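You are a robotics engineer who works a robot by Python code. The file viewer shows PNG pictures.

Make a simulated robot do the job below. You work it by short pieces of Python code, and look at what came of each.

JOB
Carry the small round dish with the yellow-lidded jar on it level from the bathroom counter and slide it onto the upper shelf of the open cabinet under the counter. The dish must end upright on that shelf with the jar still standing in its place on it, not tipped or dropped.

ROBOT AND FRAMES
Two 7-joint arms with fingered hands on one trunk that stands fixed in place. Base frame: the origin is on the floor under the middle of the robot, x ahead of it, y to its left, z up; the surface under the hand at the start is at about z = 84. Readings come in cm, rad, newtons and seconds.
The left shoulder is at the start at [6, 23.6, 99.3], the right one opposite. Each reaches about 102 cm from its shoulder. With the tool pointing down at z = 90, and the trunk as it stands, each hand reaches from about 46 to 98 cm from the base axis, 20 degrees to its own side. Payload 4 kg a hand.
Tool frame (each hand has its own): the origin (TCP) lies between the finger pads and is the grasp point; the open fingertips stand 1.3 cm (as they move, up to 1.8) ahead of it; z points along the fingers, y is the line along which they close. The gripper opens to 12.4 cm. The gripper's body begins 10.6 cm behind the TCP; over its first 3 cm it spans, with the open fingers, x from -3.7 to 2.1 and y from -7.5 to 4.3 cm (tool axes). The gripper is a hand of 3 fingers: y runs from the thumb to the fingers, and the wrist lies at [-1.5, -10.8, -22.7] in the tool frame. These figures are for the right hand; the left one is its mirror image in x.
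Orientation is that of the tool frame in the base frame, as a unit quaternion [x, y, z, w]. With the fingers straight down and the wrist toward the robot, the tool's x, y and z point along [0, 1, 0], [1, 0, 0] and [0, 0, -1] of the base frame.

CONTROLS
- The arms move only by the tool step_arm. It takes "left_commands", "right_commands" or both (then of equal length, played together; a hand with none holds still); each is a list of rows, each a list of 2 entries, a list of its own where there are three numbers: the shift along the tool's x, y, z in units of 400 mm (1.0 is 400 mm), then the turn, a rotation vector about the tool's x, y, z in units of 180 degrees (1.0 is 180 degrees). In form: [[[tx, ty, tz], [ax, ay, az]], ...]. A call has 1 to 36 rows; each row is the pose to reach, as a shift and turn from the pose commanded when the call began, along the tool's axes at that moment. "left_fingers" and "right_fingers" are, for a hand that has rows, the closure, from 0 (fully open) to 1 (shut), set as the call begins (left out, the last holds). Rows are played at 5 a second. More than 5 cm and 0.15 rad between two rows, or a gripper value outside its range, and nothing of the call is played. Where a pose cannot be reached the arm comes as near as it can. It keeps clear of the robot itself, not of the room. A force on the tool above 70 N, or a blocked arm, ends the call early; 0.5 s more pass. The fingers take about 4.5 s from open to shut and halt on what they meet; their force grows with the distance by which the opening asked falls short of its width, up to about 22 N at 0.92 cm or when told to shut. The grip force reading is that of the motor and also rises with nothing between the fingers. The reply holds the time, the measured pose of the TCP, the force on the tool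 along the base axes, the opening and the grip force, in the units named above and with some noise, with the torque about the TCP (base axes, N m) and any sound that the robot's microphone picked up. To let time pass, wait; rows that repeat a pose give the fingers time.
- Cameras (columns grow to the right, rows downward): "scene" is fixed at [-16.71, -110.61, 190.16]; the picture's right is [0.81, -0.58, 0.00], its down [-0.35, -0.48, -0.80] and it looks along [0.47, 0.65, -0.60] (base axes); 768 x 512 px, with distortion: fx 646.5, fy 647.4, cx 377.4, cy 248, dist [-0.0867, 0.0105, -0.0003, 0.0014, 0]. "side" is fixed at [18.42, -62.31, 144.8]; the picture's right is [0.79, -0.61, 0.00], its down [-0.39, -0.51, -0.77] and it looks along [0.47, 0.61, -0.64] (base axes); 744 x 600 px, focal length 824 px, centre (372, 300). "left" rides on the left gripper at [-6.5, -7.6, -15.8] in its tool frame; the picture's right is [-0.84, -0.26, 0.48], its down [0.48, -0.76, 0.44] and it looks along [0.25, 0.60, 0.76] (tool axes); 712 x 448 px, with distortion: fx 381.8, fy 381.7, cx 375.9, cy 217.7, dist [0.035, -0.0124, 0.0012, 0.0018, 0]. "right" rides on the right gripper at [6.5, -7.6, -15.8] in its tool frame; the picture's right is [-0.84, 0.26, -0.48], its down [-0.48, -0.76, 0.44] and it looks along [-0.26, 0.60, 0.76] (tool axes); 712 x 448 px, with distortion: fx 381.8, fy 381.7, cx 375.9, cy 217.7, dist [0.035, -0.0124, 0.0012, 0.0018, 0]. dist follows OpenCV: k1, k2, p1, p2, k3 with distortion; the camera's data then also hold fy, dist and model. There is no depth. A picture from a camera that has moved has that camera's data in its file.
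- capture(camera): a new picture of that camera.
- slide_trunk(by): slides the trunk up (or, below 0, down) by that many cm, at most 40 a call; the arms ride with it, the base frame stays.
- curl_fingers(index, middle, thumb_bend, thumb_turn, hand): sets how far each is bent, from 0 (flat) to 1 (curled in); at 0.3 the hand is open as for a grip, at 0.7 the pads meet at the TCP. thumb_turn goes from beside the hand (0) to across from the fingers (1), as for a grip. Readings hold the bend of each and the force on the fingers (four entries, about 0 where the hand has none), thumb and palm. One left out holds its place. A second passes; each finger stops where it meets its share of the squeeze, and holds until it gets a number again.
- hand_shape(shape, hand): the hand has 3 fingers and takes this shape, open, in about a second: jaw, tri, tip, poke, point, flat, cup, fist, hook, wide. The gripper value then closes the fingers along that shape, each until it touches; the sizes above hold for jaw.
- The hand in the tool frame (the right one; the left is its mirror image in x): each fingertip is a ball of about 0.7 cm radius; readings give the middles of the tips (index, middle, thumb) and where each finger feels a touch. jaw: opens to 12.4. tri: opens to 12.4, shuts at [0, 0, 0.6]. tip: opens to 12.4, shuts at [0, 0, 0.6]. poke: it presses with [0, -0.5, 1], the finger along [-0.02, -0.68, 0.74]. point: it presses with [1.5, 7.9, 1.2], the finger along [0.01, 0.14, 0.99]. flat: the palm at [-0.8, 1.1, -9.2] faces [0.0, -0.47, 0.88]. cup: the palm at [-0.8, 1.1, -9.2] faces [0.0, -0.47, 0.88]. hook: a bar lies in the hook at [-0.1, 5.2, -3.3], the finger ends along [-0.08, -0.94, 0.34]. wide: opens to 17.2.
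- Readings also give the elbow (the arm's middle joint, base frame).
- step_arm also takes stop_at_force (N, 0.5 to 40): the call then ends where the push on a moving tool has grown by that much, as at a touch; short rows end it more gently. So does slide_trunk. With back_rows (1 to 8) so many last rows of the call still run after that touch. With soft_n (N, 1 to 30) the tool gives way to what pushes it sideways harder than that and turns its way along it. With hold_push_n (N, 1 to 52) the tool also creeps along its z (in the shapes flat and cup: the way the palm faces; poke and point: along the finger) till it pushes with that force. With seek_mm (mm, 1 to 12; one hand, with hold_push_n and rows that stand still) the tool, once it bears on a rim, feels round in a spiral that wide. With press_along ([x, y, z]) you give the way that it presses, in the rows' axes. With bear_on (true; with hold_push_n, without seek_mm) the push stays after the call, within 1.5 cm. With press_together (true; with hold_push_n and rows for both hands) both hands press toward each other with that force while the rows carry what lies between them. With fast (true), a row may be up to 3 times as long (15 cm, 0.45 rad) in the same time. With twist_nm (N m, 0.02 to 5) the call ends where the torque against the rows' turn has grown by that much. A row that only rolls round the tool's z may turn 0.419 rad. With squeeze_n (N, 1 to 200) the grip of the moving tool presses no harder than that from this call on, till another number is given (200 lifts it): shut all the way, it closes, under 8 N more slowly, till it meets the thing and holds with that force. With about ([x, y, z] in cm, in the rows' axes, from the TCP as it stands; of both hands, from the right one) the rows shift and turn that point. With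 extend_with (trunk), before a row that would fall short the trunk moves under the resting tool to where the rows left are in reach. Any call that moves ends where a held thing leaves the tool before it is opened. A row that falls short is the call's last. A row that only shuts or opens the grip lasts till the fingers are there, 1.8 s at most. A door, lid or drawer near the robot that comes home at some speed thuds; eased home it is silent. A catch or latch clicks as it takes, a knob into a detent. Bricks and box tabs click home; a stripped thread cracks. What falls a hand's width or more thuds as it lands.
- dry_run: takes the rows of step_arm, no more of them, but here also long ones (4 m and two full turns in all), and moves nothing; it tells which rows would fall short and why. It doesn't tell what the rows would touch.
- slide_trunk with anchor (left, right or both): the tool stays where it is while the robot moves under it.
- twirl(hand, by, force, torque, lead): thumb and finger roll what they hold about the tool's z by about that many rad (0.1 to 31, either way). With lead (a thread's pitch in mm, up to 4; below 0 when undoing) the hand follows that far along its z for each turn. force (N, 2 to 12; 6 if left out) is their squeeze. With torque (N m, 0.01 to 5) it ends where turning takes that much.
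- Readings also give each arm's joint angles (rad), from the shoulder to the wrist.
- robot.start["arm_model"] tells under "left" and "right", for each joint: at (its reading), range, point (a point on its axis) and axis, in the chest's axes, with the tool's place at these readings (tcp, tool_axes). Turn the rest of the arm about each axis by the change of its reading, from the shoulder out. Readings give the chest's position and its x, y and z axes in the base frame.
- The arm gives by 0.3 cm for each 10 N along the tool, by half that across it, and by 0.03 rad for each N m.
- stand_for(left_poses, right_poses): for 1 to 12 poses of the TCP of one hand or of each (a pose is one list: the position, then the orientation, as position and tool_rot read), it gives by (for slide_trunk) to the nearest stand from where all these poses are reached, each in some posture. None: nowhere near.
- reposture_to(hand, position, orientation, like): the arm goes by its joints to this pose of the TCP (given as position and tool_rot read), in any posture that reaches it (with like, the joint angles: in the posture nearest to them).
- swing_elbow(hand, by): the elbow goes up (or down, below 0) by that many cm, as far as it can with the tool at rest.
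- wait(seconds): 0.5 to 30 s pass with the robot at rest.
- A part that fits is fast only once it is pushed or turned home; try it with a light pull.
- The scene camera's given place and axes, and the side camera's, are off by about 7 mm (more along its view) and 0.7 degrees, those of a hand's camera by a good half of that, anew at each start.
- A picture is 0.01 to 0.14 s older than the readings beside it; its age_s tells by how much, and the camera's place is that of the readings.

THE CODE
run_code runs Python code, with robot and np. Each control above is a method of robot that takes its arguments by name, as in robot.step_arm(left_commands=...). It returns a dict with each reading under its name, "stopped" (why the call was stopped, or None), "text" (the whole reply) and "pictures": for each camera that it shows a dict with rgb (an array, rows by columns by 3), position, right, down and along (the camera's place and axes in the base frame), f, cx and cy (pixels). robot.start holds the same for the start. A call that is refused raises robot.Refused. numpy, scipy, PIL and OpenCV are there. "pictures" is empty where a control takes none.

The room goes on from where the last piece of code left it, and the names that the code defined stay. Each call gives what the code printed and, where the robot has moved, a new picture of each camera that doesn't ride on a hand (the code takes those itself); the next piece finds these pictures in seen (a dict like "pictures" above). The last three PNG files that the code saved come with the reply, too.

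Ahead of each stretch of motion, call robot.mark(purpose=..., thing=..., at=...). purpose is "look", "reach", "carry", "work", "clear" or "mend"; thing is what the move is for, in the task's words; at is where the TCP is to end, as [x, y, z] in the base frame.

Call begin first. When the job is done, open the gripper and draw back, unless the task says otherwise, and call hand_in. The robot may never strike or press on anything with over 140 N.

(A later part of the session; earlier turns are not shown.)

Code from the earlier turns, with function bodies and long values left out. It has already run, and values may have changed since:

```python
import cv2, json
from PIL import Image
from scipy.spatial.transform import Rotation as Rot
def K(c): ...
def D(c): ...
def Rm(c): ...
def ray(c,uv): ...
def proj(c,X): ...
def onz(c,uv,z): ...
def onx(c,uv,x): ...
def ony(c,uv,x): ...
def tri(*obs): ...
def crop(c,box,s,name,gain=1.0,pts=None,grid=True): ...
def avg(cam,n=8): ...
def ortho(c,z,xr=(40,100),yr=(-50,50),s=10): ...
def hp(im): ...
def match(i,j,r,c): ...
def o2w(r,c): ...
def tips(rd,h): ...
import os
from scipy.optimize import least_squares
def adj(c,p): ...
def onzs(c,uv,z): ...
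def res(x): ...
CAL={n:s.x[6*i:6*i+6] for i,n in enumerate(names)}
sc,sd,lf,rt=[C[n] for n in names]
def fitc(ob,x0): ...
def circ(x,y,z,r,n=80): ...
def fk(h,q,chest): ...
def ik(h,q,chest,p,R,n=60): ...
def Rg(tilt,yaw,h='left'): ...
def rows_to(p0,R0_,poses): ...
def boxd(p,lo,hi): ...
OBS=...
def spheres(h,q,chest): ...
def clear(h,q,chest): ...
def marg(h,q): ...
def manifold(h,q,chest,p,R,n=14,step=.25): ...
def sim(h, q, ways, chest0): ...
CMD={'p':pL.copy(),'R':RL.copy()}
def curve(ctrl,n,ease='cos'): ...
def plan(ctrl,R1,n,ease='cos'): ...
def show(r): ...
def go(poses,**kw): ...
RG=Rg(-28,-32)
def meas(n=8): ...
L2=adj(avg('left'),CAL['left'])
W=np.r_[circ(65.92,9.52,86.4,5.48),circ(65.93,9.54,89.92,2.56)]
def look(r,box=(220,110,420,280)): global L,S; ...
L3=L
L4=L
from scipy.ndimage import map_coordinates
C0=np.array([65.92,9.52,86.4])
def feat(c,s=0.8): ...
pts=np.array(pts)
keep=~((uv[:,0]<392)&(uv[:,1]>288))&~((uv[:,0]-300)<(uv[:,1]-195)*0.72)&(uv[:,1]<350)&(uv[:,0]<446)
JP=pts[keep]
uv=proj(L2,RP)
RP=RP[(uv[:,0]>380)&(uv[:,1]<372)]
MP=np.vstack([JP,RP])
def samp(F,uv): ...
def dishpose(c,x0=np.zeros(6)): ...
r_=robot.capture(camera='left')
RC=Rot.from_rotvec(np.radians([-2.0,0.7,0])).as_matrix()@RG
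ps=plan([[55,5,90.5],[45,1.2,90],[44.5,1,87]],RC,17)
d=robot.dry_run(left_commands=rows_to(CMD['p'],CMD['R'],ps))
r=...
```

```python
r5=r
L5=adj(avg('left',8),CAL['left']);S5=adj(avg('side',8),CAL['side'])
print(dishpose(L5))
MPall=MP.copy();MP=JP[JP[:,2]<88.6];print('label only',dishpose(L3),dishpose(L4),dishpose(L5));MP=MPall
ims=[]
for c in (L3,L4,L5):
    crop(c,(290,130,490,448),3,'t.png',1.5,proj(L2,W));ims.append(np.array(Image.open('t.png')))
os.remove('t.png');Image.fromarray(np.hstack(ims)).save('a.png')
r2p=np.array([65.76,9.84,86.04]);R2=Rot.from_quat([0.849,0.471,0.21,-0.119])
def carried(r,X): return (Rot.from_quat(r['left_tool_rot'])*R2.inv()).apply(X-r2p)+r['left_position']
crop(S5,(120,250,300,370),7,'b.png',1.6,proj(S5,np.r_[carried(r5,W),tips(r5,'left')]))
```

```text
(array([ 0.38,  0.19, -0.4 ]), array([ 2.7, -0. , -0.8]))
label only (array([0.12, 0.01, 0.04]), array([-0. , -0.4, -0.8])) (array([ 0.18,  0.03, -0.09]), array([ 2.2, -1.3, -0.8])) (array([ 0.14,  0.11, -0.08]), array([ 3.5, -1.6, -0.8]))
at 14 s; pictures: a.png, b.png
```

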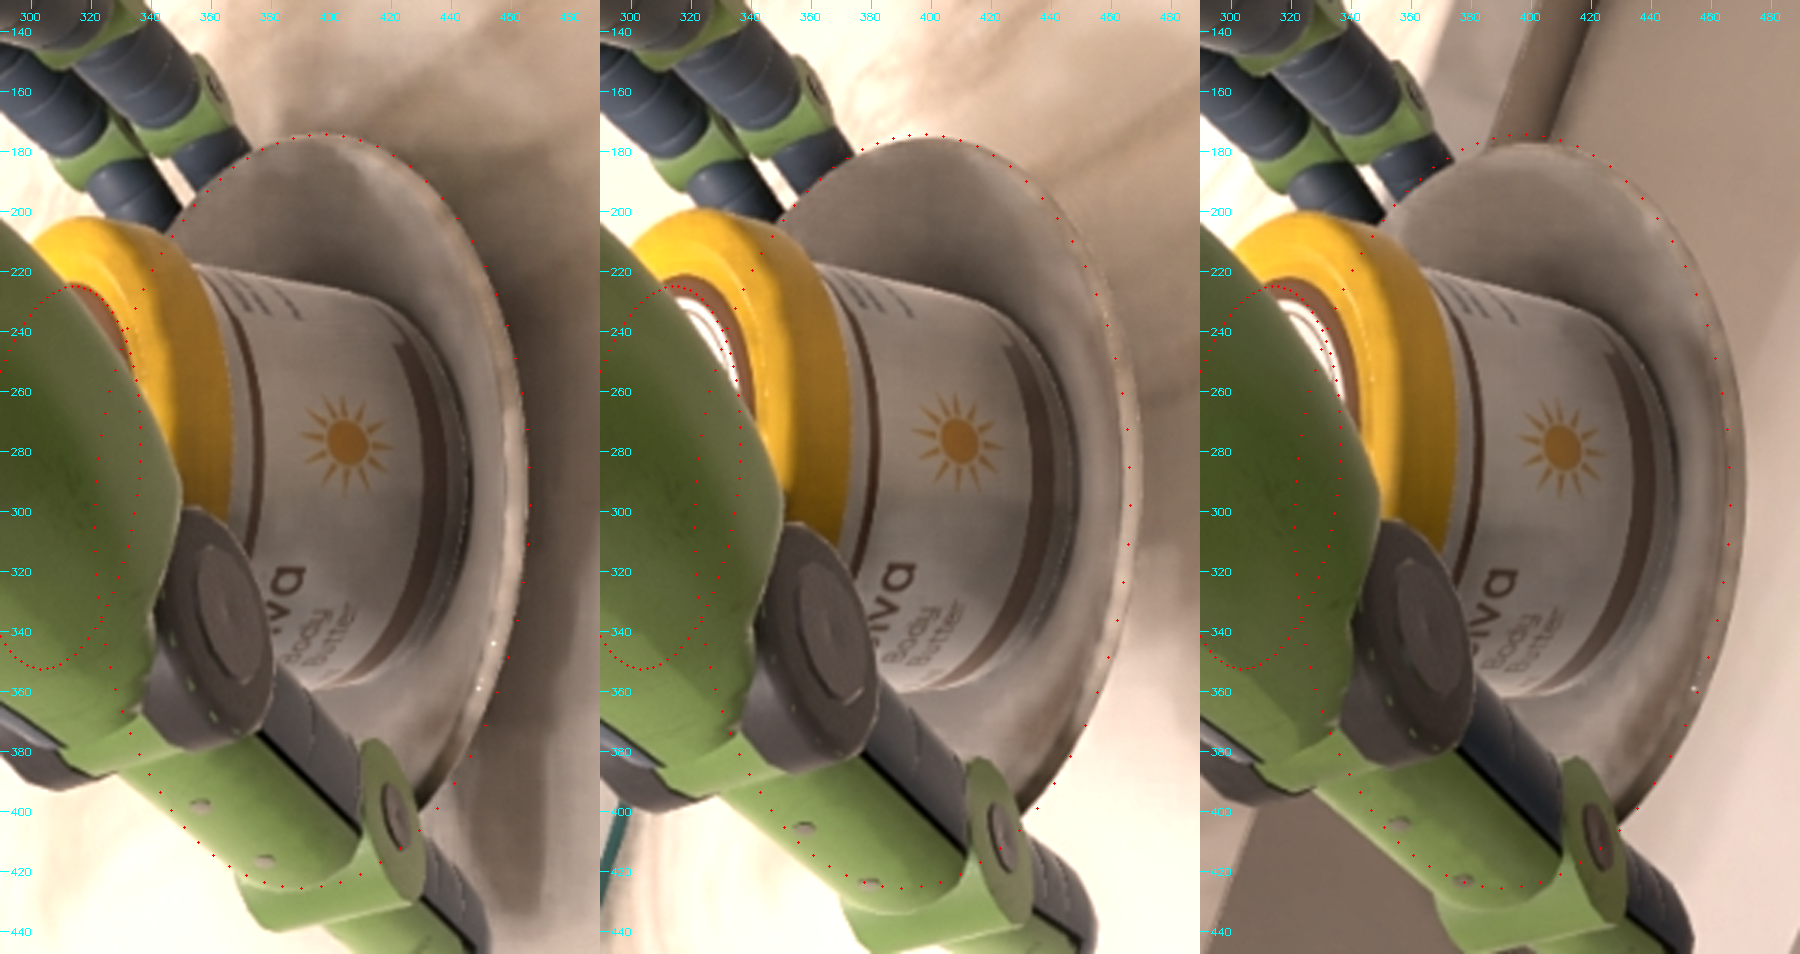

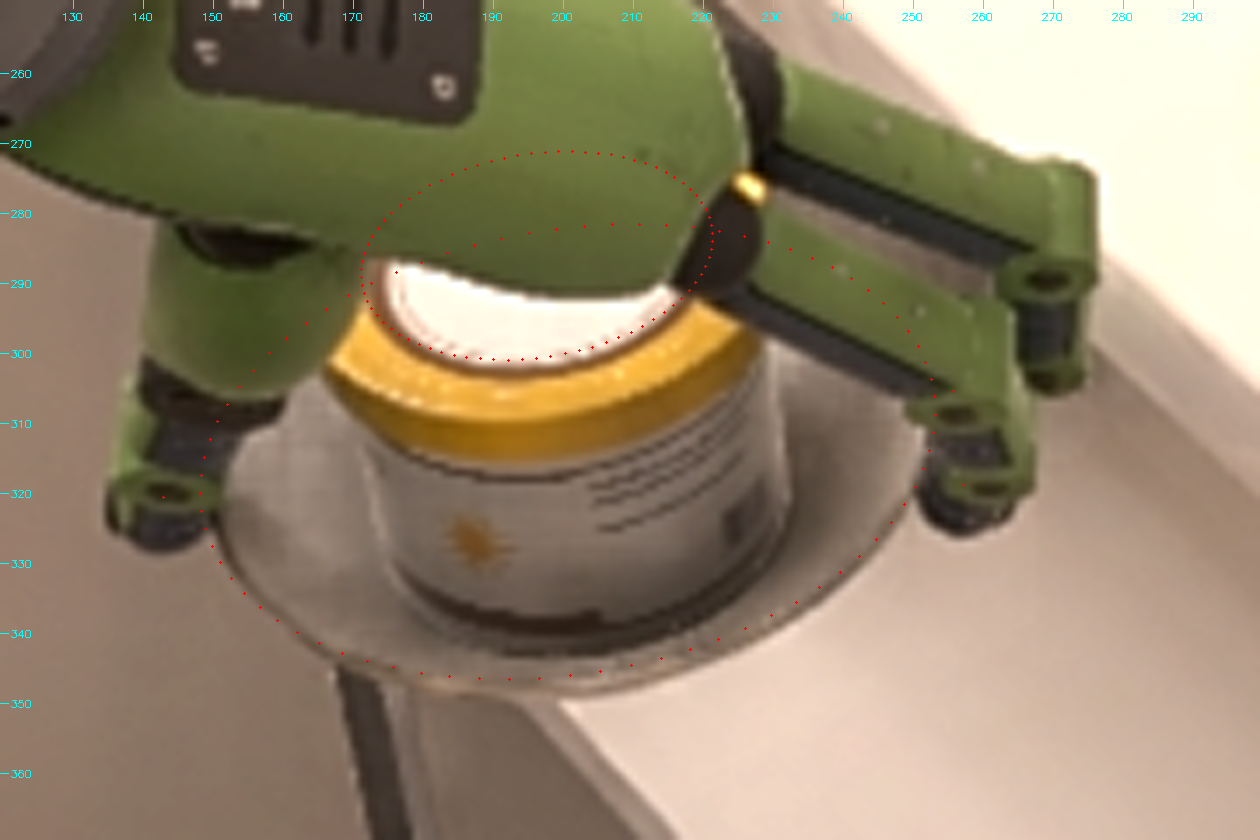

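```python
for z in [45,45.5,46,46.5,47]:
    print(z,onz(L5,(1385/2,0),z).round(2),onz(L5,(975/2,895/2),z).round(2),onz(sd,(225.5,379.5),z).round(2),onz(L5,(930/2,30/2),z).round(1))
robot.mark(purpose='carry',thing='small round dish with the jar',at=[44.5,1,54])
r=robot.slide_trunk(by=-17,anchor='right');CMD['p']=CMD['p']+[0,0,-17];show(r);print(r['right_joint angles'])
MP=JP[JP[:,2]<88.6]
L=avg('left',4);print(dishpose(L));crop(L,(0,0,712,448),2,'a.png',1.4,proj(L2,W));L6=adj(L,CAL['left'])
```

```text
45 [ 59.15 -35.06  45.  ] [59.21 30.97 45.  ] [59.32 30.34 45.  ] [101.1 -38.   45. ]
45.5 [ 58.89 -34.78  45.5 ] [58.95 30.63 45.5 ] [59.12 29.87 45.5 ] [100.5 -37.7  45.5]
46 [ 58.63 -34.5   46.  ] [58.68 30.29 46.  ] [58.91 29.4  46.  ] [ 99.8 -37.4  46. ]
46.5 [ 58.37 -34.22  46.5 ] [58.42 29.95 46.5 ] [58.7  28.93 46.5 ] [ 99.1 -37.1  46.5]
47 [ 58.1  -33.94  47.  ] [58.16 29.61 47.  ] [58.5  28.46 47.  ] [ 98.5 -36.8  47. ]
stopped None
  clock 17.0
  left_position [44.42, 0.99, 70.2]
  left_tool_rot [0.852, 0.472, 0.198, -0.107]
  left_ft_force [0.1, -1.2, -3.1]
  left_ft_torque [0.02, 0.04, -0.01]
  left_opening 10.08
  left_gripper_force 10.0
  left_shape jaw
  left_bend [0.35, 0.36, 0.39, 0.99]
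  left_finger forces [7.4, 3.7, 0.0, 0.0, 10.2, 0.1]
  left_fingertips [[-0.78, 6.1, 0.51], [0.82, 6.01, 0.53], [-0.02, -5.97, 0.63]]
  left_touch [[-0.73, 5.69, 0.6], [0.83, 5.58, 0.29], [0.09, -5.09, -0.36]]
  left_joint angles [-0.653, 0.445, 0.173, 2.396, -1.738, 0.803, 1.548]
  left_elbow [21.92, 22.81, 118.6]
  right_position [71.73, -19.29, 109.28]
  right_ft_force [1.2, 0.3, -0.7]
  right_elbow [27.76, -26.92, 115.77]
  trunk travel left (down, up) [-18.6, 40.4]
  chest position [0.16, -0.15, 82.26]
  chest axes [[1.0, 0.0, -0.002], [0.0, 1.0, 0.0004], [0.002, -0.0004, 1.0]]
  cmd [44.5  1.  70. ] rot err deg [ 0.18  0.13 -0.1 ]
  tips [[49.34, -2.66, 69.43], [50.03, -1.38, 70.11], [39.5, 4.38, 69.6]]
  clear {'counter': 12.5, 'doorL': 15.3, 'doorR': 26.6, 'shelf': 36.1, 'rail': 14.5}
[-0.37, 0.525, -0.047, 0.787, -0.469, 1.299, 0.22]
(array([ 0.13,  0.11, -0.07]), array([ 3.5, -1.7, -0.9]))
at 17 s; pictures: scene, side, a.png
```

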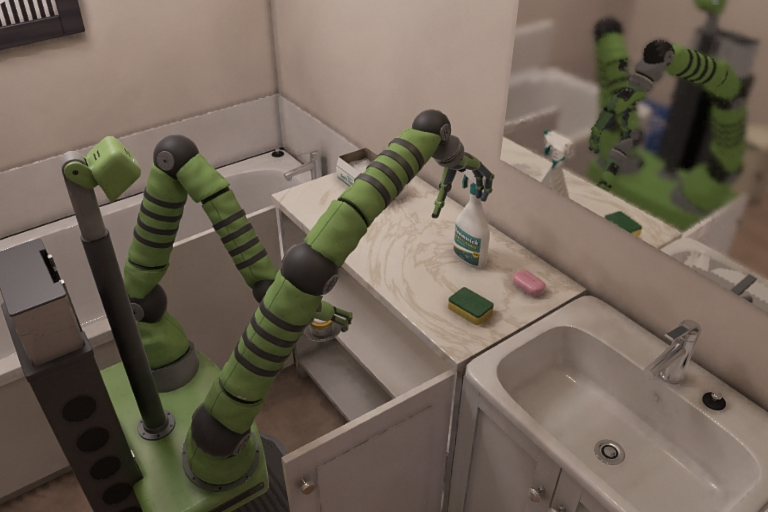

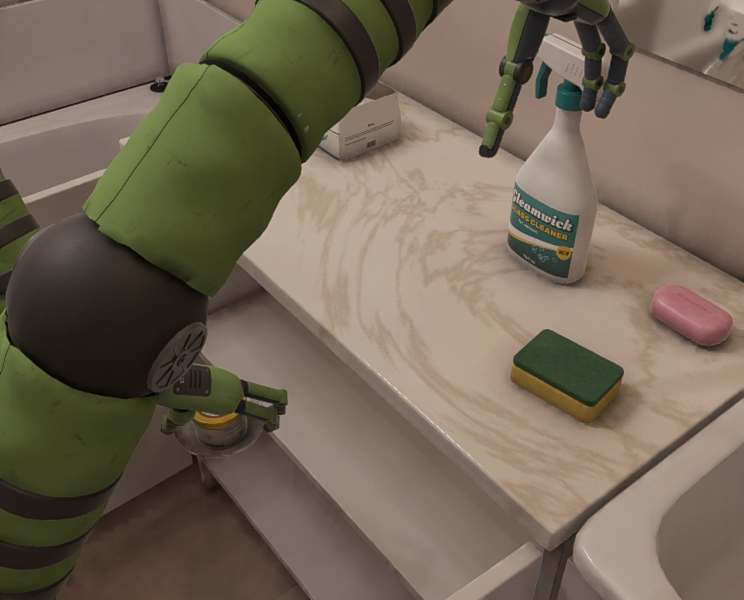

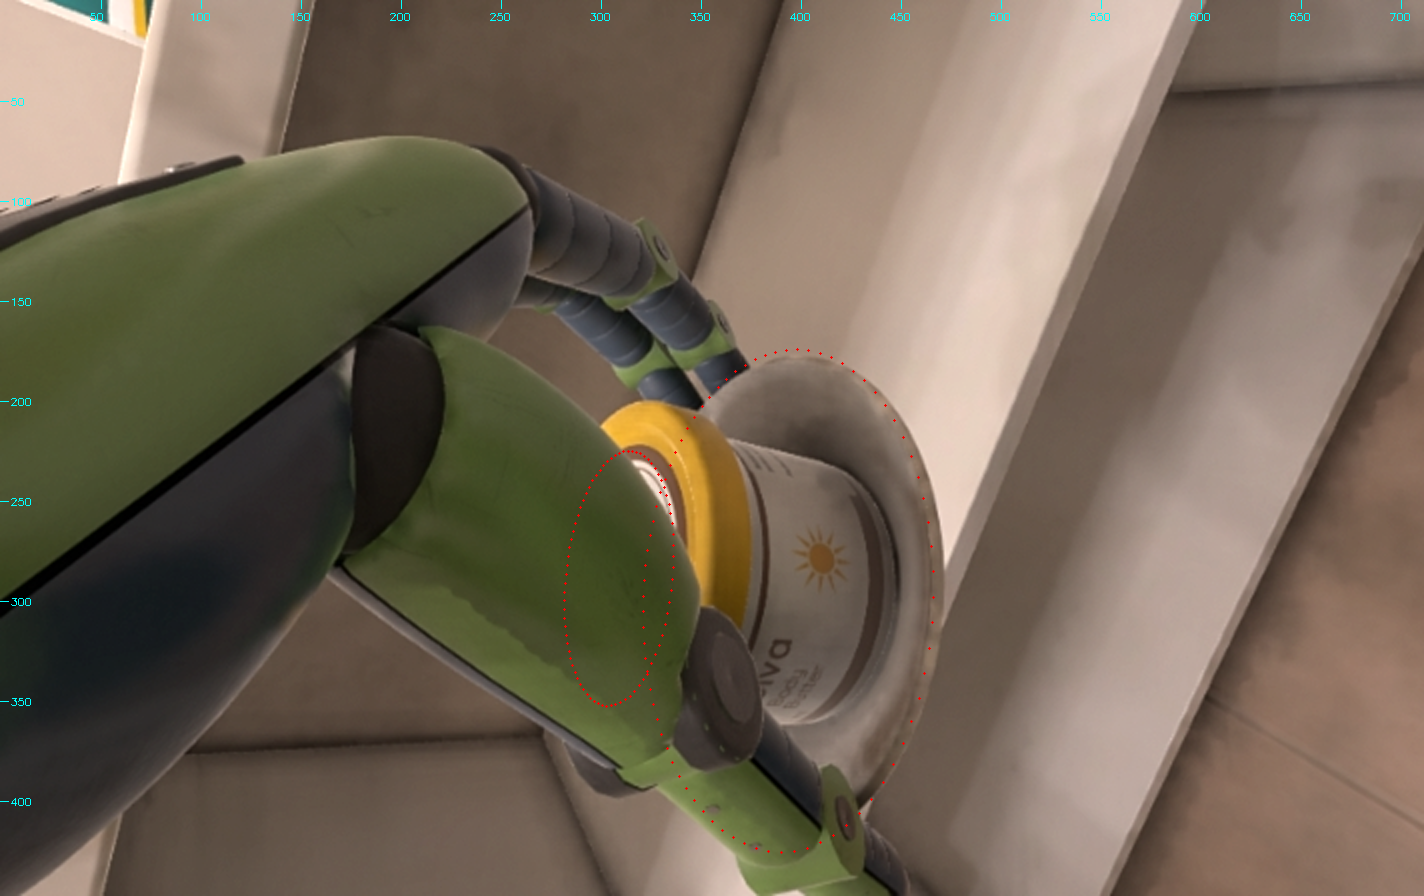

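```python
for z in [45,45.5,46,46.5,47]:
    print(z,onz(L6,(1183/2,0),z).round(2),onz(L6,(945/2,560/2),z).round(2),onz(L6,(780/2,0),z).round(1))
print('counter lower edge',onx(L6,(314/2,0),55.8),onx(L6,(282/2,150/2),55.8),'top',onx(L6,(150/2,0),55.8))
robot.mark(purpose='carry',thing='small round dish with the jar',at=[44.5,1,54])
r=robot.slide_trunk(by=-16,stop_at_force=10);CMD['p']=CMD['p']+[0,0,-16];show(r)
L=avg('left',4);print(dishpose(L));crop(L,(0,0,712,448),2,'a.png',1.4,proj(L2,W));L7=adj(L,CAL['left'])
```

```text
45 [ 59.66 -26.65  45.  ] [59.91  5.38 45.  ] [102.6 -32.6  45. ]
45.5 [ 59.27 -26.35  45.5 ] [59.51  5.24 45.5 ] [101.6 -32.2  45.5]
46 [ 58.88 -26.05  46.  ] [59.12  5.09 46.  ] [100.6 -31.8  46. ]
46.5 [ 58.49 -25.76  46.5 ] [58.73  4.95 46.5 ] [ 99.6 -31.5  46.5]
47 [ 58.1  -25.46  47.  ] [58.33  4.8  47.  ] [ 98.6 -31.1  47. ]
counter lower edge [55.8        -8.47594764 81.03306631] [55.8        -4.73982847 81.00119263] top [55.8        -6.97034365 84.03181357]
stopped None
  clock 27.8
  left_position [44.44, 1.0, 54.1]
  left_tool_rot [0.852, 0.472, 0.198, -0.107]
  left_ft_force [0.5, 0.3, -3.9]
  left_ft_torque [0.01, -0.01, -0.02]
  left_opening 10.08
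  left_gripper_force 9.5
  left_shape jaw
  left_bend [0.35, 0.36, 0.39, 0.99]
  left_finger forces [7.4, 3.7, 0.0, 0.0, 10.2, 0.0]
  left_fingertips [[-0.78, 6.1, 0.51], [0.82, 6.01, 0.53], [-0.02, -5.97, 0.63]]
  left_touch [[-0.75, 5.58, 0.61], [0.95, 5.58, 0.23], [0.06, -5.11, -0.24]]
  left_joint angles [-0.649, 0.449, 0.176, 2.396, -1.744, 0.805, 1.552]
  left_elbow [22.22, 23.2, 102.99]
  right_position [71.69, -19.23, 93.34]
  right_ft_force [0.2, 0.1, 0.9]
  right_elbow [27.71, -27.01, 99.78]
  trunk travel left (down, up) [-2.6, 56.4]
  chest position [0.18, -0.08, 66.5]
  chest axes [[1.0, 0.0, -0.002], [0.0, 1.0, 0.0004], [0.002, -0.0004, 1.0]]
  cmd [44.5  1.  54. ] rot err deg [ 0.18  0.13 -0.1 ]
  tips [[49.36, -2.65, 53.33], [50.05, -1.37, 54.01], [39.52, 4.39, 53.5]]
  clear {'counter': 18.7, 'doorL': 14.3, 'doorR': 26.6, 'shelf': 23.4, 'rail': 18.2}
(array([ 0.16,  0.1 , -0.1 ]), array([ 3.3, -1.7, -1.2]))
at 28 s; pictures: scene, side, a.png
```

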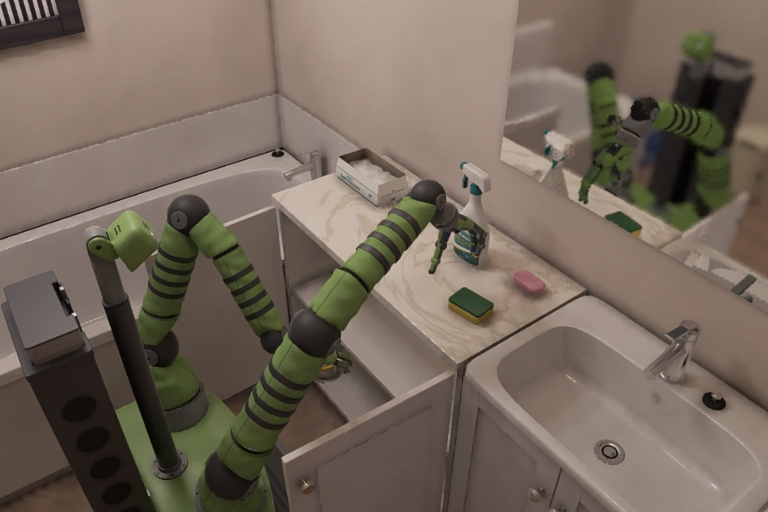

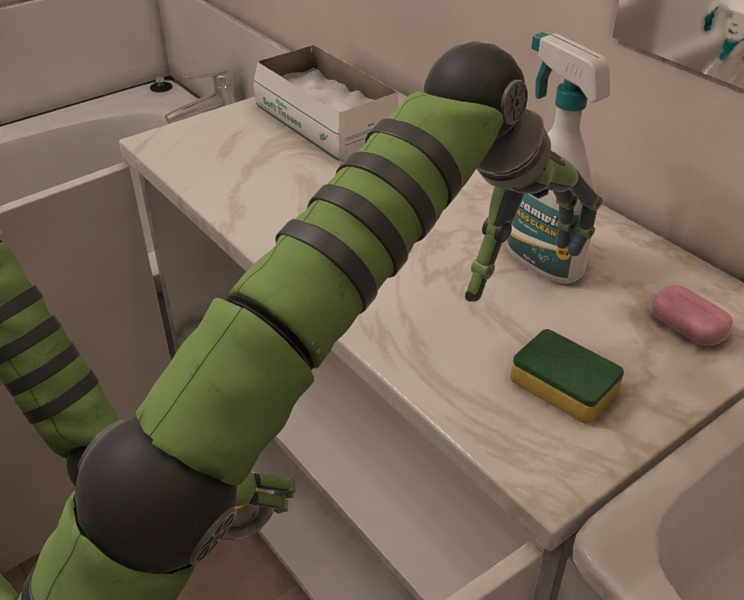

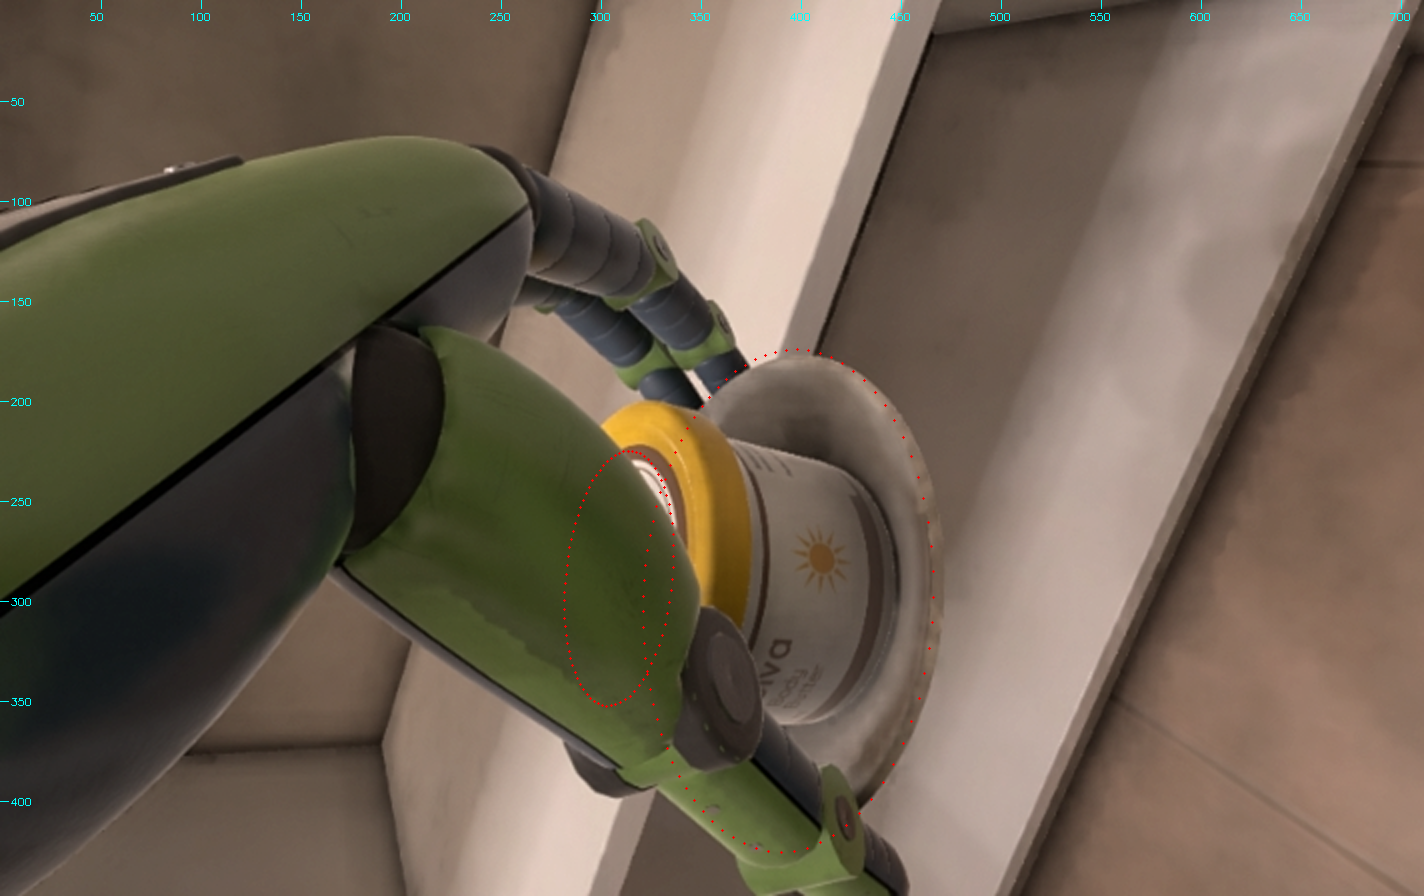

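```python
def edge(c,p0,p1,n=25,w=4):
    g=cv2.GaussianBlur(c['rgb'].astype(np.float32).mean(2),(0,0),.8);p0=np.array(p0)/2-.25;p1=np.array(p1)/2-.25
    d=(p1-p0)/np.linalg.norm(p1-p0);nn=np.array([d[1],-d[0]]);out=[]
    for p in np.linspace(p0,p1,n):
        t=np.arange(-w,w,.1);q=p+t[:,None]*nn;v=map_coordinates(g,[q[:,1],q[:,0]],order=3);out.append(q[np.argmax(abs(np.gradient(v)))])
    return np.array(out)
E=[(L5,edge(L5,(1210,380),(990,860))),(L6,edge(L6,(1170,28),(955,535))),(L7,edge(L7,(898,25),(785,335))),(L7,edge(L7,(610,812),(585,885)))]
for z in [45,45.5,46,46.5,47]:
    print(z,[(np.median(onzs(c,e,z),0)[:2].round(2).tolist(),onzs(c,e,z)[:,0].std().round(2)) for c,e in E])
print('back corner',tri((L6,(541/2,735/2)),(L7,(382/2,744/2))))
OBS.pop('rail',None)
RC2=Rot.from_rotvec(np.radians([-3.0,1.0,0])).as_matrix()@RG
q=np.array(r['left_joint angles']);chest=np.array(r['chest position'])
for xx in (68,69,70):
    sim('left',q,[([52,1,50],RC2,0),([xx,1,49.2],RC2,0),([xx,1,48.2],RC2,0)],chest)
print('retreat')
sim('left',q,[([52,1,50],RC2,0),([68.5,1,48.2],RC2,0),([67,-1.5,51],RC2,0),([63,-5,54],RC2,0),([48,-5,56],RC2,0)],chest)
```

```text
45 [([59.49, 7.66], np.float64(0.03)), ([59.77, -11.73], np.float64(0.03)), ([60.46, -11.64], np.float64(0.03)), ([60.4, 23.42], np.float64(0.02))]
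45.5 [([59.22, 7.54], np.float64(0.03)), ([59.38, -11.64], np.float64(0.03)), ([59.74, -11.48], np.float64(0.02)), ([59.68, 22.71], np.float64(0.02))]
46 [([58.96, 7.42], np.float64(0.03)), ([58.98, -11.55], np.float64(0.03)), ([59.02, -11.33], np.float64(0.02)), ([58.97, 22.0], np.float64(0.02))]
46.5 [([58.69, 7.29], np.float64(0.03)), ([58.59, -11.45], np.float64(0.03)), ([58.3, -11.17], np.float64(0.02)), ([58.25, 21.3], np.float64(0.02))]
47 [([58.43, 7.17], np.float64(0.03)), ([58.2, -11.36], np.float64(0.03)), ([57.59, -11.02], np.float64(0.02)), ([57.54, 20.59], np.float64(0.02))]
back corner (array([100.12,  46.53,  46.07]), [0.03, 0.03])
   [52  1 50] 0 [-0.54  0.6   0.11  2.25 -1.94  0.72  1.6 ] e 0.0 clr 14.4 marg 0.18 q6 0.72 elbow [ 28.  21. 100.]
   [68.   1.  49.2] 0 [-0.44  0.79  0.02  1.8  -1.78  0.54  1.23] e 0.0 clr 2.2 marg 0.35 q6 0.54 elbow [34. 20. 95.]
   [68.   1.  48.2] 0 [-0.43  0.81  0.02  1.81 -1.82  0.54  1.26] e 0.0 clr 2.2 marg 0.76 q6 0.54 elbow [35. 19. 94.]
   [52  1 50] 0 [-0.54  0.6   0.11  2.25 -1.94  0.72  1.6 ] e 0.0 clr 14.4 marg 0.18 q6 0.72 elbow [ 28.  21. 100.]
   [69.   1.  49.2] 0 [-0.43  0.81  0.02  1.77 -1.76  0.53  1.19] e 0.0 clr 1.5 marg 0.35 q6 0.53 elbow [34. 20. 94.]
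   [69.   1.  48.2] 0 [-0.43  0.82  0.01  1.77 -1.79  0.53  1.23] e 0.0 clr 1.5 marg 0.79 q6 0.53 elbow [35. 19. 94.]
   [52  1 50] 0 [-0.54  0.6   0.11  2.25 -1.94  0.72  1.6 ] e 0.0 clr 14.4 marg 0.18 q6 0.72 elbow [ 28.  21. 100.]
   [70.   1.  49.2] 0 [-0.42  0.82  0.01  1.74 -1.73  0.52  1.16] e 0.0 clr 0.9 marg 0.35 q6 0.52 elbow [35. 19. 94.]
   [70.   1.  48.2] 0 [-0.42  0.84  0.01  1.74 -1.77  0.52  1.19] e 0.0 clr 0.9 marg 0.83 q6 0.52 elbow [35. 19. 93.]
retreat
   [52  1 50] 0 [-0.54  0.6   0.11  2.25 -1.94  0.72  1.6 ] e 0.0 clr 14.4 marg 0.18 q6 0.72 elbow [ 28.  21. 100.]
   [68.5  1.  48.2] 0 [-0.43  0.82  0.01  1.79 -1.8   0.53  1.25] e 0.0 clr 2.2 marg 0.35 q6 0.53 elbow [35. 19. 94.]
   [67.  -1.5 51. ] 0 [-0.48  0.78  0.04  1.79 -1.69  0.57  1.17] e 0.0 clr 2.2 marg 0.77 q6 0.53 elbow [33. 19. 95.]
   [63 -5 54] 0 [-0.55  0.74  0.08  1.83 -1.6   0.66  1.16] e 0.0 clr 2.4 marg 0.73 q6 0.58 elbow [31. 18. 97.]
   [48 -5 56] 0 [-0.7   0.54  0.15  2.19 -1.61  0.79  1.41] e 0.0 clr 5.0 marg 0.37 q6 0.66 elbow [ 24.  19. 102.]
at 28 s; pictures: none, as the robot has not moved
```

```python
robot.mark(purpose='carry',thing='small round dish with the jar',at=[68,1,48.1])
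ps=plan([[50,1,49.8],[58,1,49.3],[68,1,48.8]],RC2,18)
d=robot.dry_run(left_commands=rows_to(CMD['p'],CMD['R'],ps));print(d['text'])
if 'every row is in reach' in d['text']:
    r=go(ps);L=avg('left',4);print(dishpose(L));crop(L,(0,0,712,448),2,'a.png',1.4,proj(L2,W));L8=adj(L,CAL['left'])
```

```text
every row is in reach
left fingertips at the last pose, as now bent (base frame): [[72.8, -2.7, 48.2], [73.6, -1.3, 49.0], [63.1, 4.3, 48.3]]
stopped None
  clock 31.7
  left_position [68.0, 1.18, 49.03]
  left_tool_rot [0.852, 0.477, 0.192, -0.098]
  left_ft_force [-0.2, 0.2, -2.5]
  left_ft_torque [0.01, 0.0, 0.05]
  left_opening 10.08
  left_gripper_force 9.5
  left_shape jaw
  left_bend [0.35, 0.36, 0.39, 0.99]
  left_finger forces [7.5, 3.7, 0.0, 0.1, 10.2, 0.0]
  left_fingertips [[-0.78, 6.1, 0.51], [0.82, 6.01, 0.53], [-0.02, -5.97, 0.63]]
  left_touch [[-0.72, 5.6, 0.56], [0.83, 5.69, 0.2], [0.08, -5.13, -0.25]]
  left_joint angles [-0.44, 0.785, 0.019, 1.81, -1.78, 0.543, 1.23]
  left_elbow [33.99, 19.71, 94.74]
  right_position [71.7, -19.23, 93.33]
  right_ft_force [0.9, 0.0, -0.3]
  right_elbow [27.81, -26.99, 99.86]
  left joints allow a turn about the tool's z of [0.175, -2.967]
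  trunk travel left (down, up) [-2.6, 56.4]
  chest position [0.05, -0.04, 66.28]
  chest axes [[1.0, 0.0, -0.0026], [0.0, 1.0, 0.0004], [0.0026, -0.0004, 1.0]]
  cmd [68.   1.  48.8] rot err deg [-0.13 -0.13  0.26]
  tips [[72.94, -2.45, 48.34], [73.62, -1.16, 48.99], [63.06, 4.52, 48.35]]
  clear {'counter': 2.4, 'doorL': 14.8, 'doorR': 27.0, 'shelf': 9.9}
(array([ 0.14,  0.1 , -0.06]), array([ 3.5, -1.8, -1.2]))
at 32 s; pictures: scene, side, a.png
```

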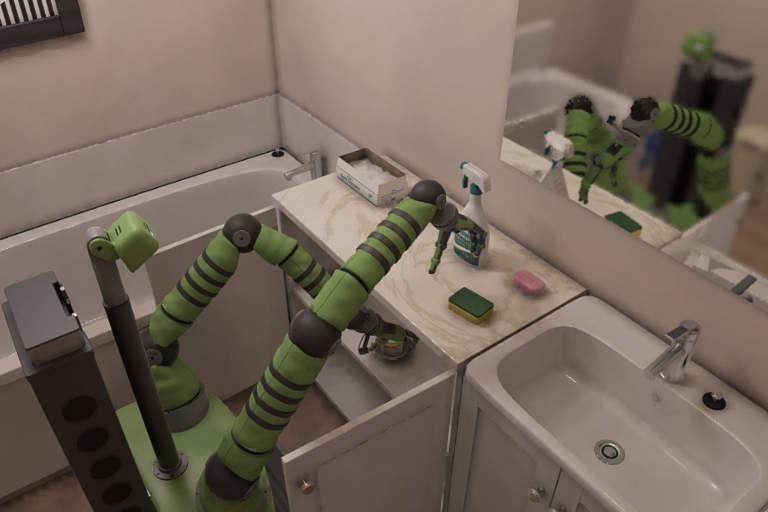

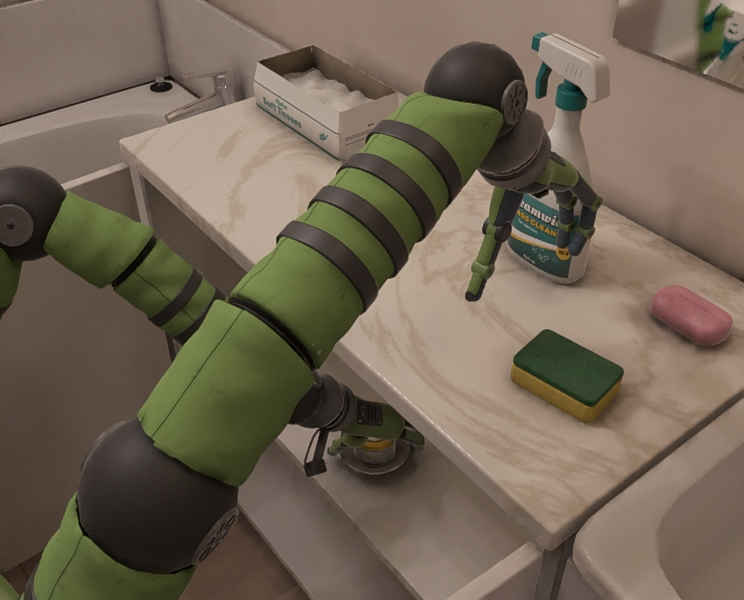

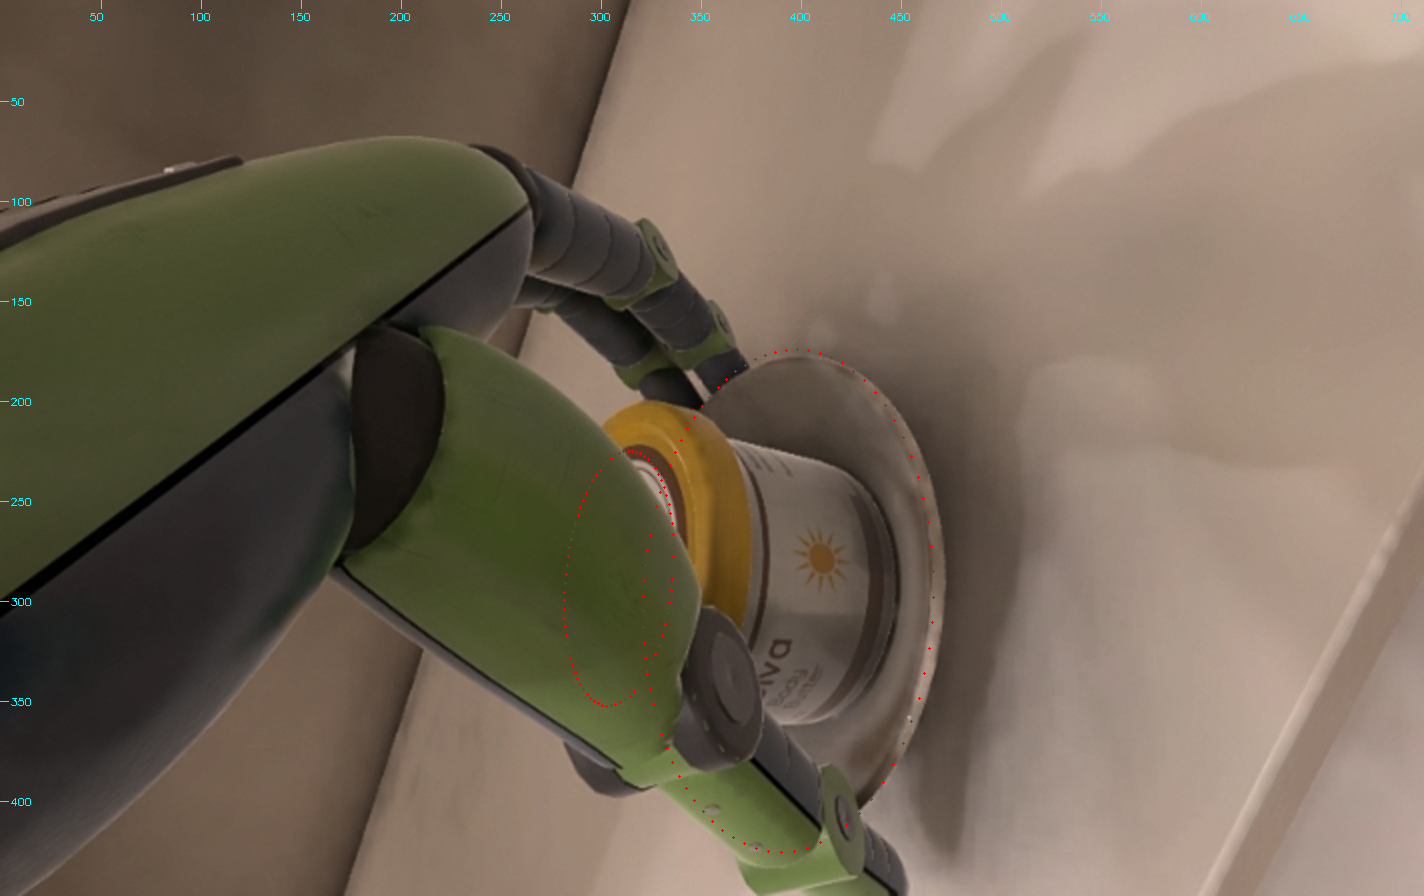

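```python
robot.mark(purpose='carry',thing='small round dish with the jar',at=[68,1,48.0])
p0=CMD['p'].copy()
ps=[(p0-[0,0,d],RC2) for d in (0.15,0.35,0.55,0.7,0.82,0.92,1.02,1.1)]
r=go(ps,stop_at_force=3.5);L=avg('left',4);print(dishpose(L));crop(L,(0,0,712,448),2,'a.png',1.4,proj(L2,W))
```

```text
stopped stopped in row 8 (left hand): the force on the tool changed by as much as was asked; the commanded pose now lies on the row's line, as far along as the tool got
  clock 34.1
  left_position [67.85, 1.09, 48.1]
  left_tool_rot [0.852, 0.476, 0.192, -0.098]
  left_ft_force [0.4, -0.6, -1.3]
  left_ft_torque [-0.01, 0.0, 0.0]
  left_opening 10.2
  left_gripper_force 10.5
  left_shape jaw
  left_bend [0.35, 0.36, 0.38, 0.99]
  left_finger forces [7.2, 3.3, 0.0, 0.1, 10.3, 0.0]
  left_fingertips [[-0.78, 6.1, 0.51], [0.95, 6.0, 0.58], [0.01, -5.76, 0.6]]
  left_touch [[-0.68, 5.72, 0.64], [0.92, 5.71, 0.34], [0.09, -5.07, -0.33]]
  left_joint angles [-0.435, 0.799, 0.019, 1.819, -1.82, 0.543, 1.272]
  left_elbow [34.51, 19.74, 94.32]
  right_position [71.7, -19.23, 93.32]
  right_ft_force [-0.6, 0.0, -0.5]
  right_elbow [27.81, -26.99, 99.86]
  left joints allow a turn about the tool's z of [0.175, -2.967]
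  trunk travel left (down, up) [-2.6, 56.4]
  chest position [0.04, -0.04, 66.27]
  chest axes [[1.0, 0.0, -0.0025], [0.0, 1.0, 0.0004], [0.0025, -0.0004, 1.0]]
  stopped in row 8 (left hand) the force on the tool changed by as much as was asked; the commanded pose now lies on the row's line, as far along as the tool got
  cmd [67.85  1.09 48.1 ] rot err deg [0. 0. 0.]
  tips [[72.78, -2.55, 47.41], [73.53, -1.13, 48.07], [63.1, 4.34, 47.47]]
  clear {'counter': 2.9, 'doorL': 14.8, 'doorR': 27.0, 'shelf': 8.9}
(array([ 0.19,  0.09, -0.04]), array([ 3. , -0.6, -0.8]))
at 34 s; pictures: scene, side, a.png
```

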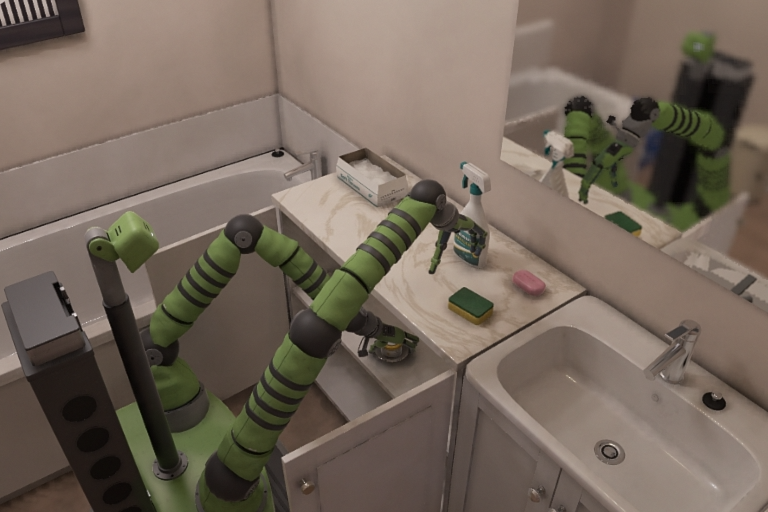

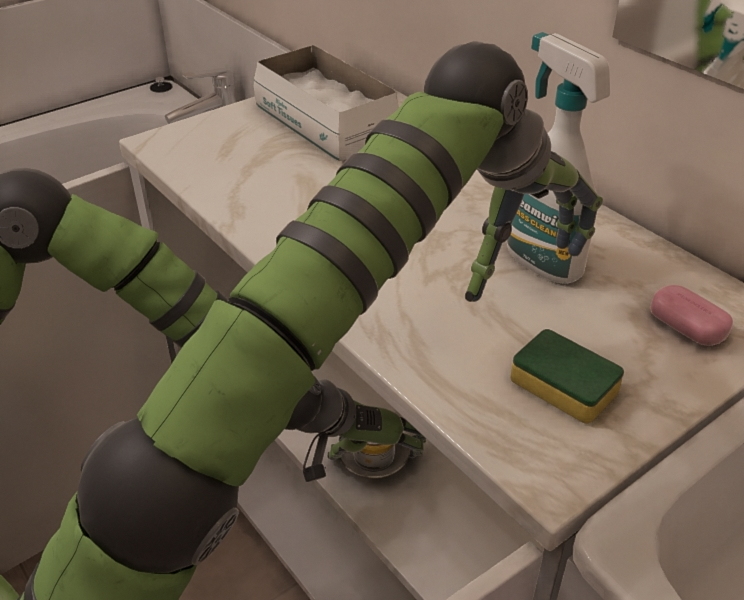

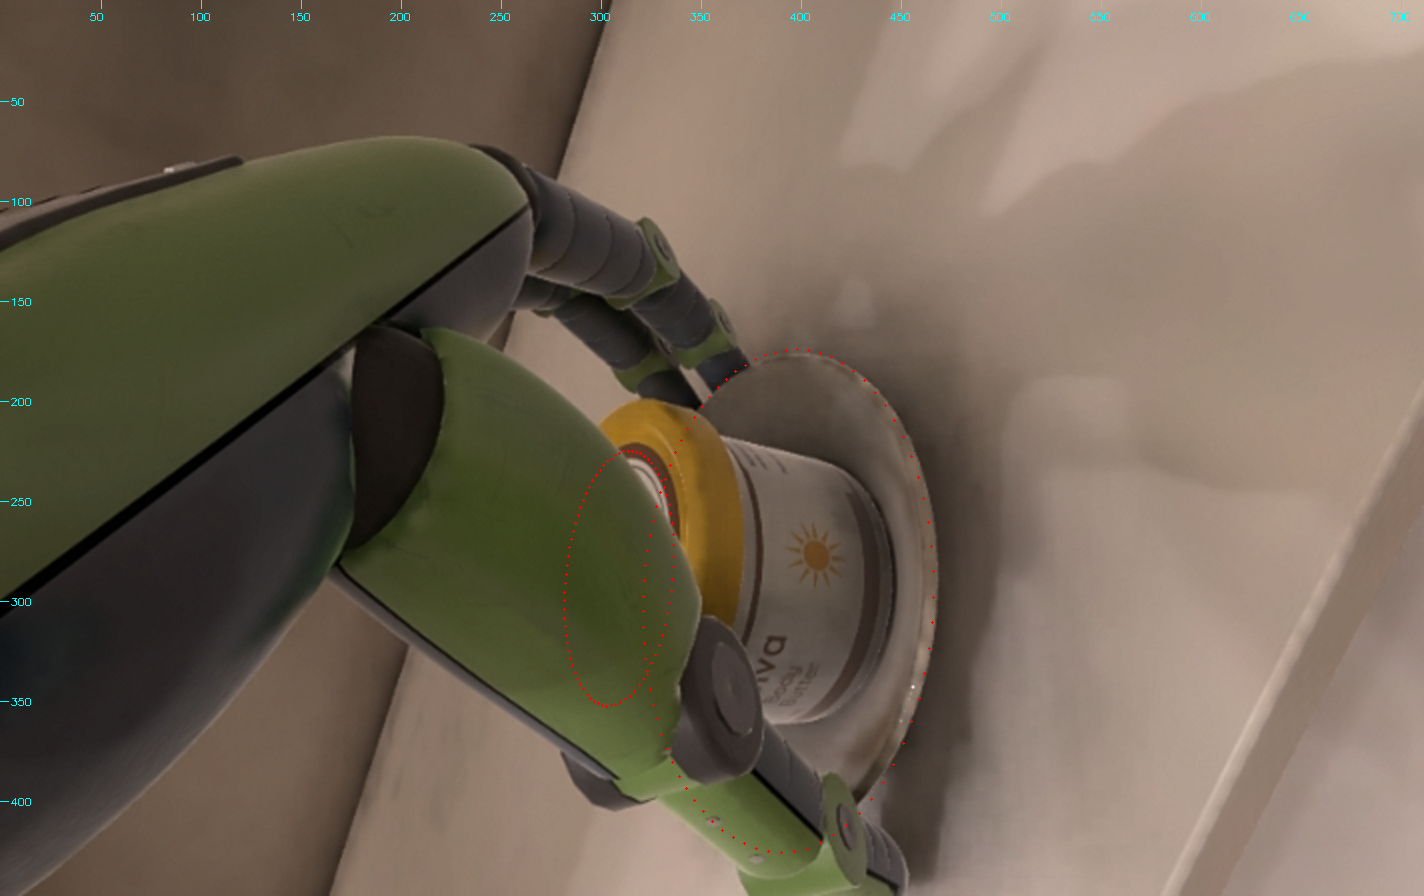

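```python
p0=CMD['p'].copy();Rn=CMD['R'].copy();u=np.array([-.53,-.85,0])
end=np.array([46,-4.5,55.])
robot.mark(purpose='clear',thing='small round dish with the jar',at=end.tolist())
r=go([(p0,Rn)],left_fingers=0)
ps=plan([p0+u*3+[0,0,2.5],p0+u*6.5+[0,0,5.5],[57,-4.5,54.7],end],Rn,16)
q=np.array(r['left_joint angles']);chest=np.array(r['chest position']);cl=[];dd=[]
cen=np.array([68.15,0.9])
for p,R in ps:
    q,e=ik('left',q,chest,p,R);cl.append(clear('left',q,chest)['counter'])
    T=p+np.array(r['left_fingertips'])@R.T;rad=np.linalg.norm(T[:,:2]-cen,axis=1)
    dd.append(round(float(min(np.hypot(np.maximum(rad-5.48,0),np.maximum(T[:,2]-48.4,0)).min(),np.hypot(np.maximum(rad-3.5,0),np.maximum(T[:,2]-52,0)).min())-.7),2))
print(cl,dd)
d=robot.dry_run(left_commands=rows_to(CMD['p'],CMD['R'],ps));print(d['text'])
if r['left_opening']>12.1 and max(r['left_finger forces'])<0.5 and min(cl)>2 and min(dd)>0.2 and 'every row is in reach' in d['text']:
    r=go(ps)
L9=adj(avg('left',6),CAL['left']);S9=adj(avg('side',6),CAL['side'])
crop(L9,(0,0,712,448),2,'a.png',1.4);crop(S9,(310,410,450,510),8,'b.png',1.8)
```

```text
stopped None
  clock 35.7
  left_position [67.92, 1.11, 48.11]
  left_tool_rot [0.852, 0.476, 0.192, -0.098]
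  left_ft_force [-0.1, -0.6, 0.1]
  left_mean force [-0.09, -0.11, -0.29]
  left_ft_torque [0.0, 0.02, 0.0]
  left_opening 12.05
  left_gripper_force 0.0
  left_shape jaw
  left_bend [0.3, 0.3, 0.32, 0.98]
  left_finger forces [0.0, 0.0, 0.0, 0.1, 0.0, 0.0]
  left_fingertips [[-0.74, 6.84, 0.48], [0.86, 6.89, 0.56], [0.01, -6.84, 0.15]]
  left_joint angles [-0.435, 0.799, 0.019, 1.817, -1.82, 0.543, 1.272]
  left_elbow [34.51, 19.74, 94.32]
  right_position [71.7, -19.23, 93.33]
  right_ft_force [0.3, -0.2, -0.1]
  right_elbow [27.81, -26.99, 99.86]
  left joints allow a turn about the tool's z of [0.175, -2.967]
  trunk travel left (down, up) [-2.6, 56.4]
  chest position [0.04, -0.04, 66.28]
  chest axes [[1.0, 0.0, -0.0024], [0.0, 1.0, 0.0004], [0.0024, -0.0004, 1.0]]
  cmd [67.85  1.09 48.1 ] rot err deg [0. 0. 0.]
  tips [[73.49, -2.9, 47.47], [74.31, -1.66, 48.07], [62.15, 4.78, 47.87]]
  clear {'counter': 2.8, 'doorL': 14.8, 'doorR': 27.0, 'shelf': 9.0}
[2.8, 2.8, 2.9, 3.1, 3.4, 4.2, 5.6, 7.4, 9.2, 10.9, 12.5, 14.0, 15.2, 16.1, 16.7, 16.8] [0.35, 0.4, 0.72, 1.6, 2.85, 3.28, 3.88, 4.74, 5.97, 7.49, 9.08, 10.37, 11.53, 12.44, 13.02, 13.22]
every row is in reach
left fingertips at the last pose, as now bent (base frame): [[51.7, -8.7, 54.2], [52.5, -7.4, 55.0], [40.3, -0.9, 54.7]]
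at 36 s; pictures: scene, side, a.png, b.png
```

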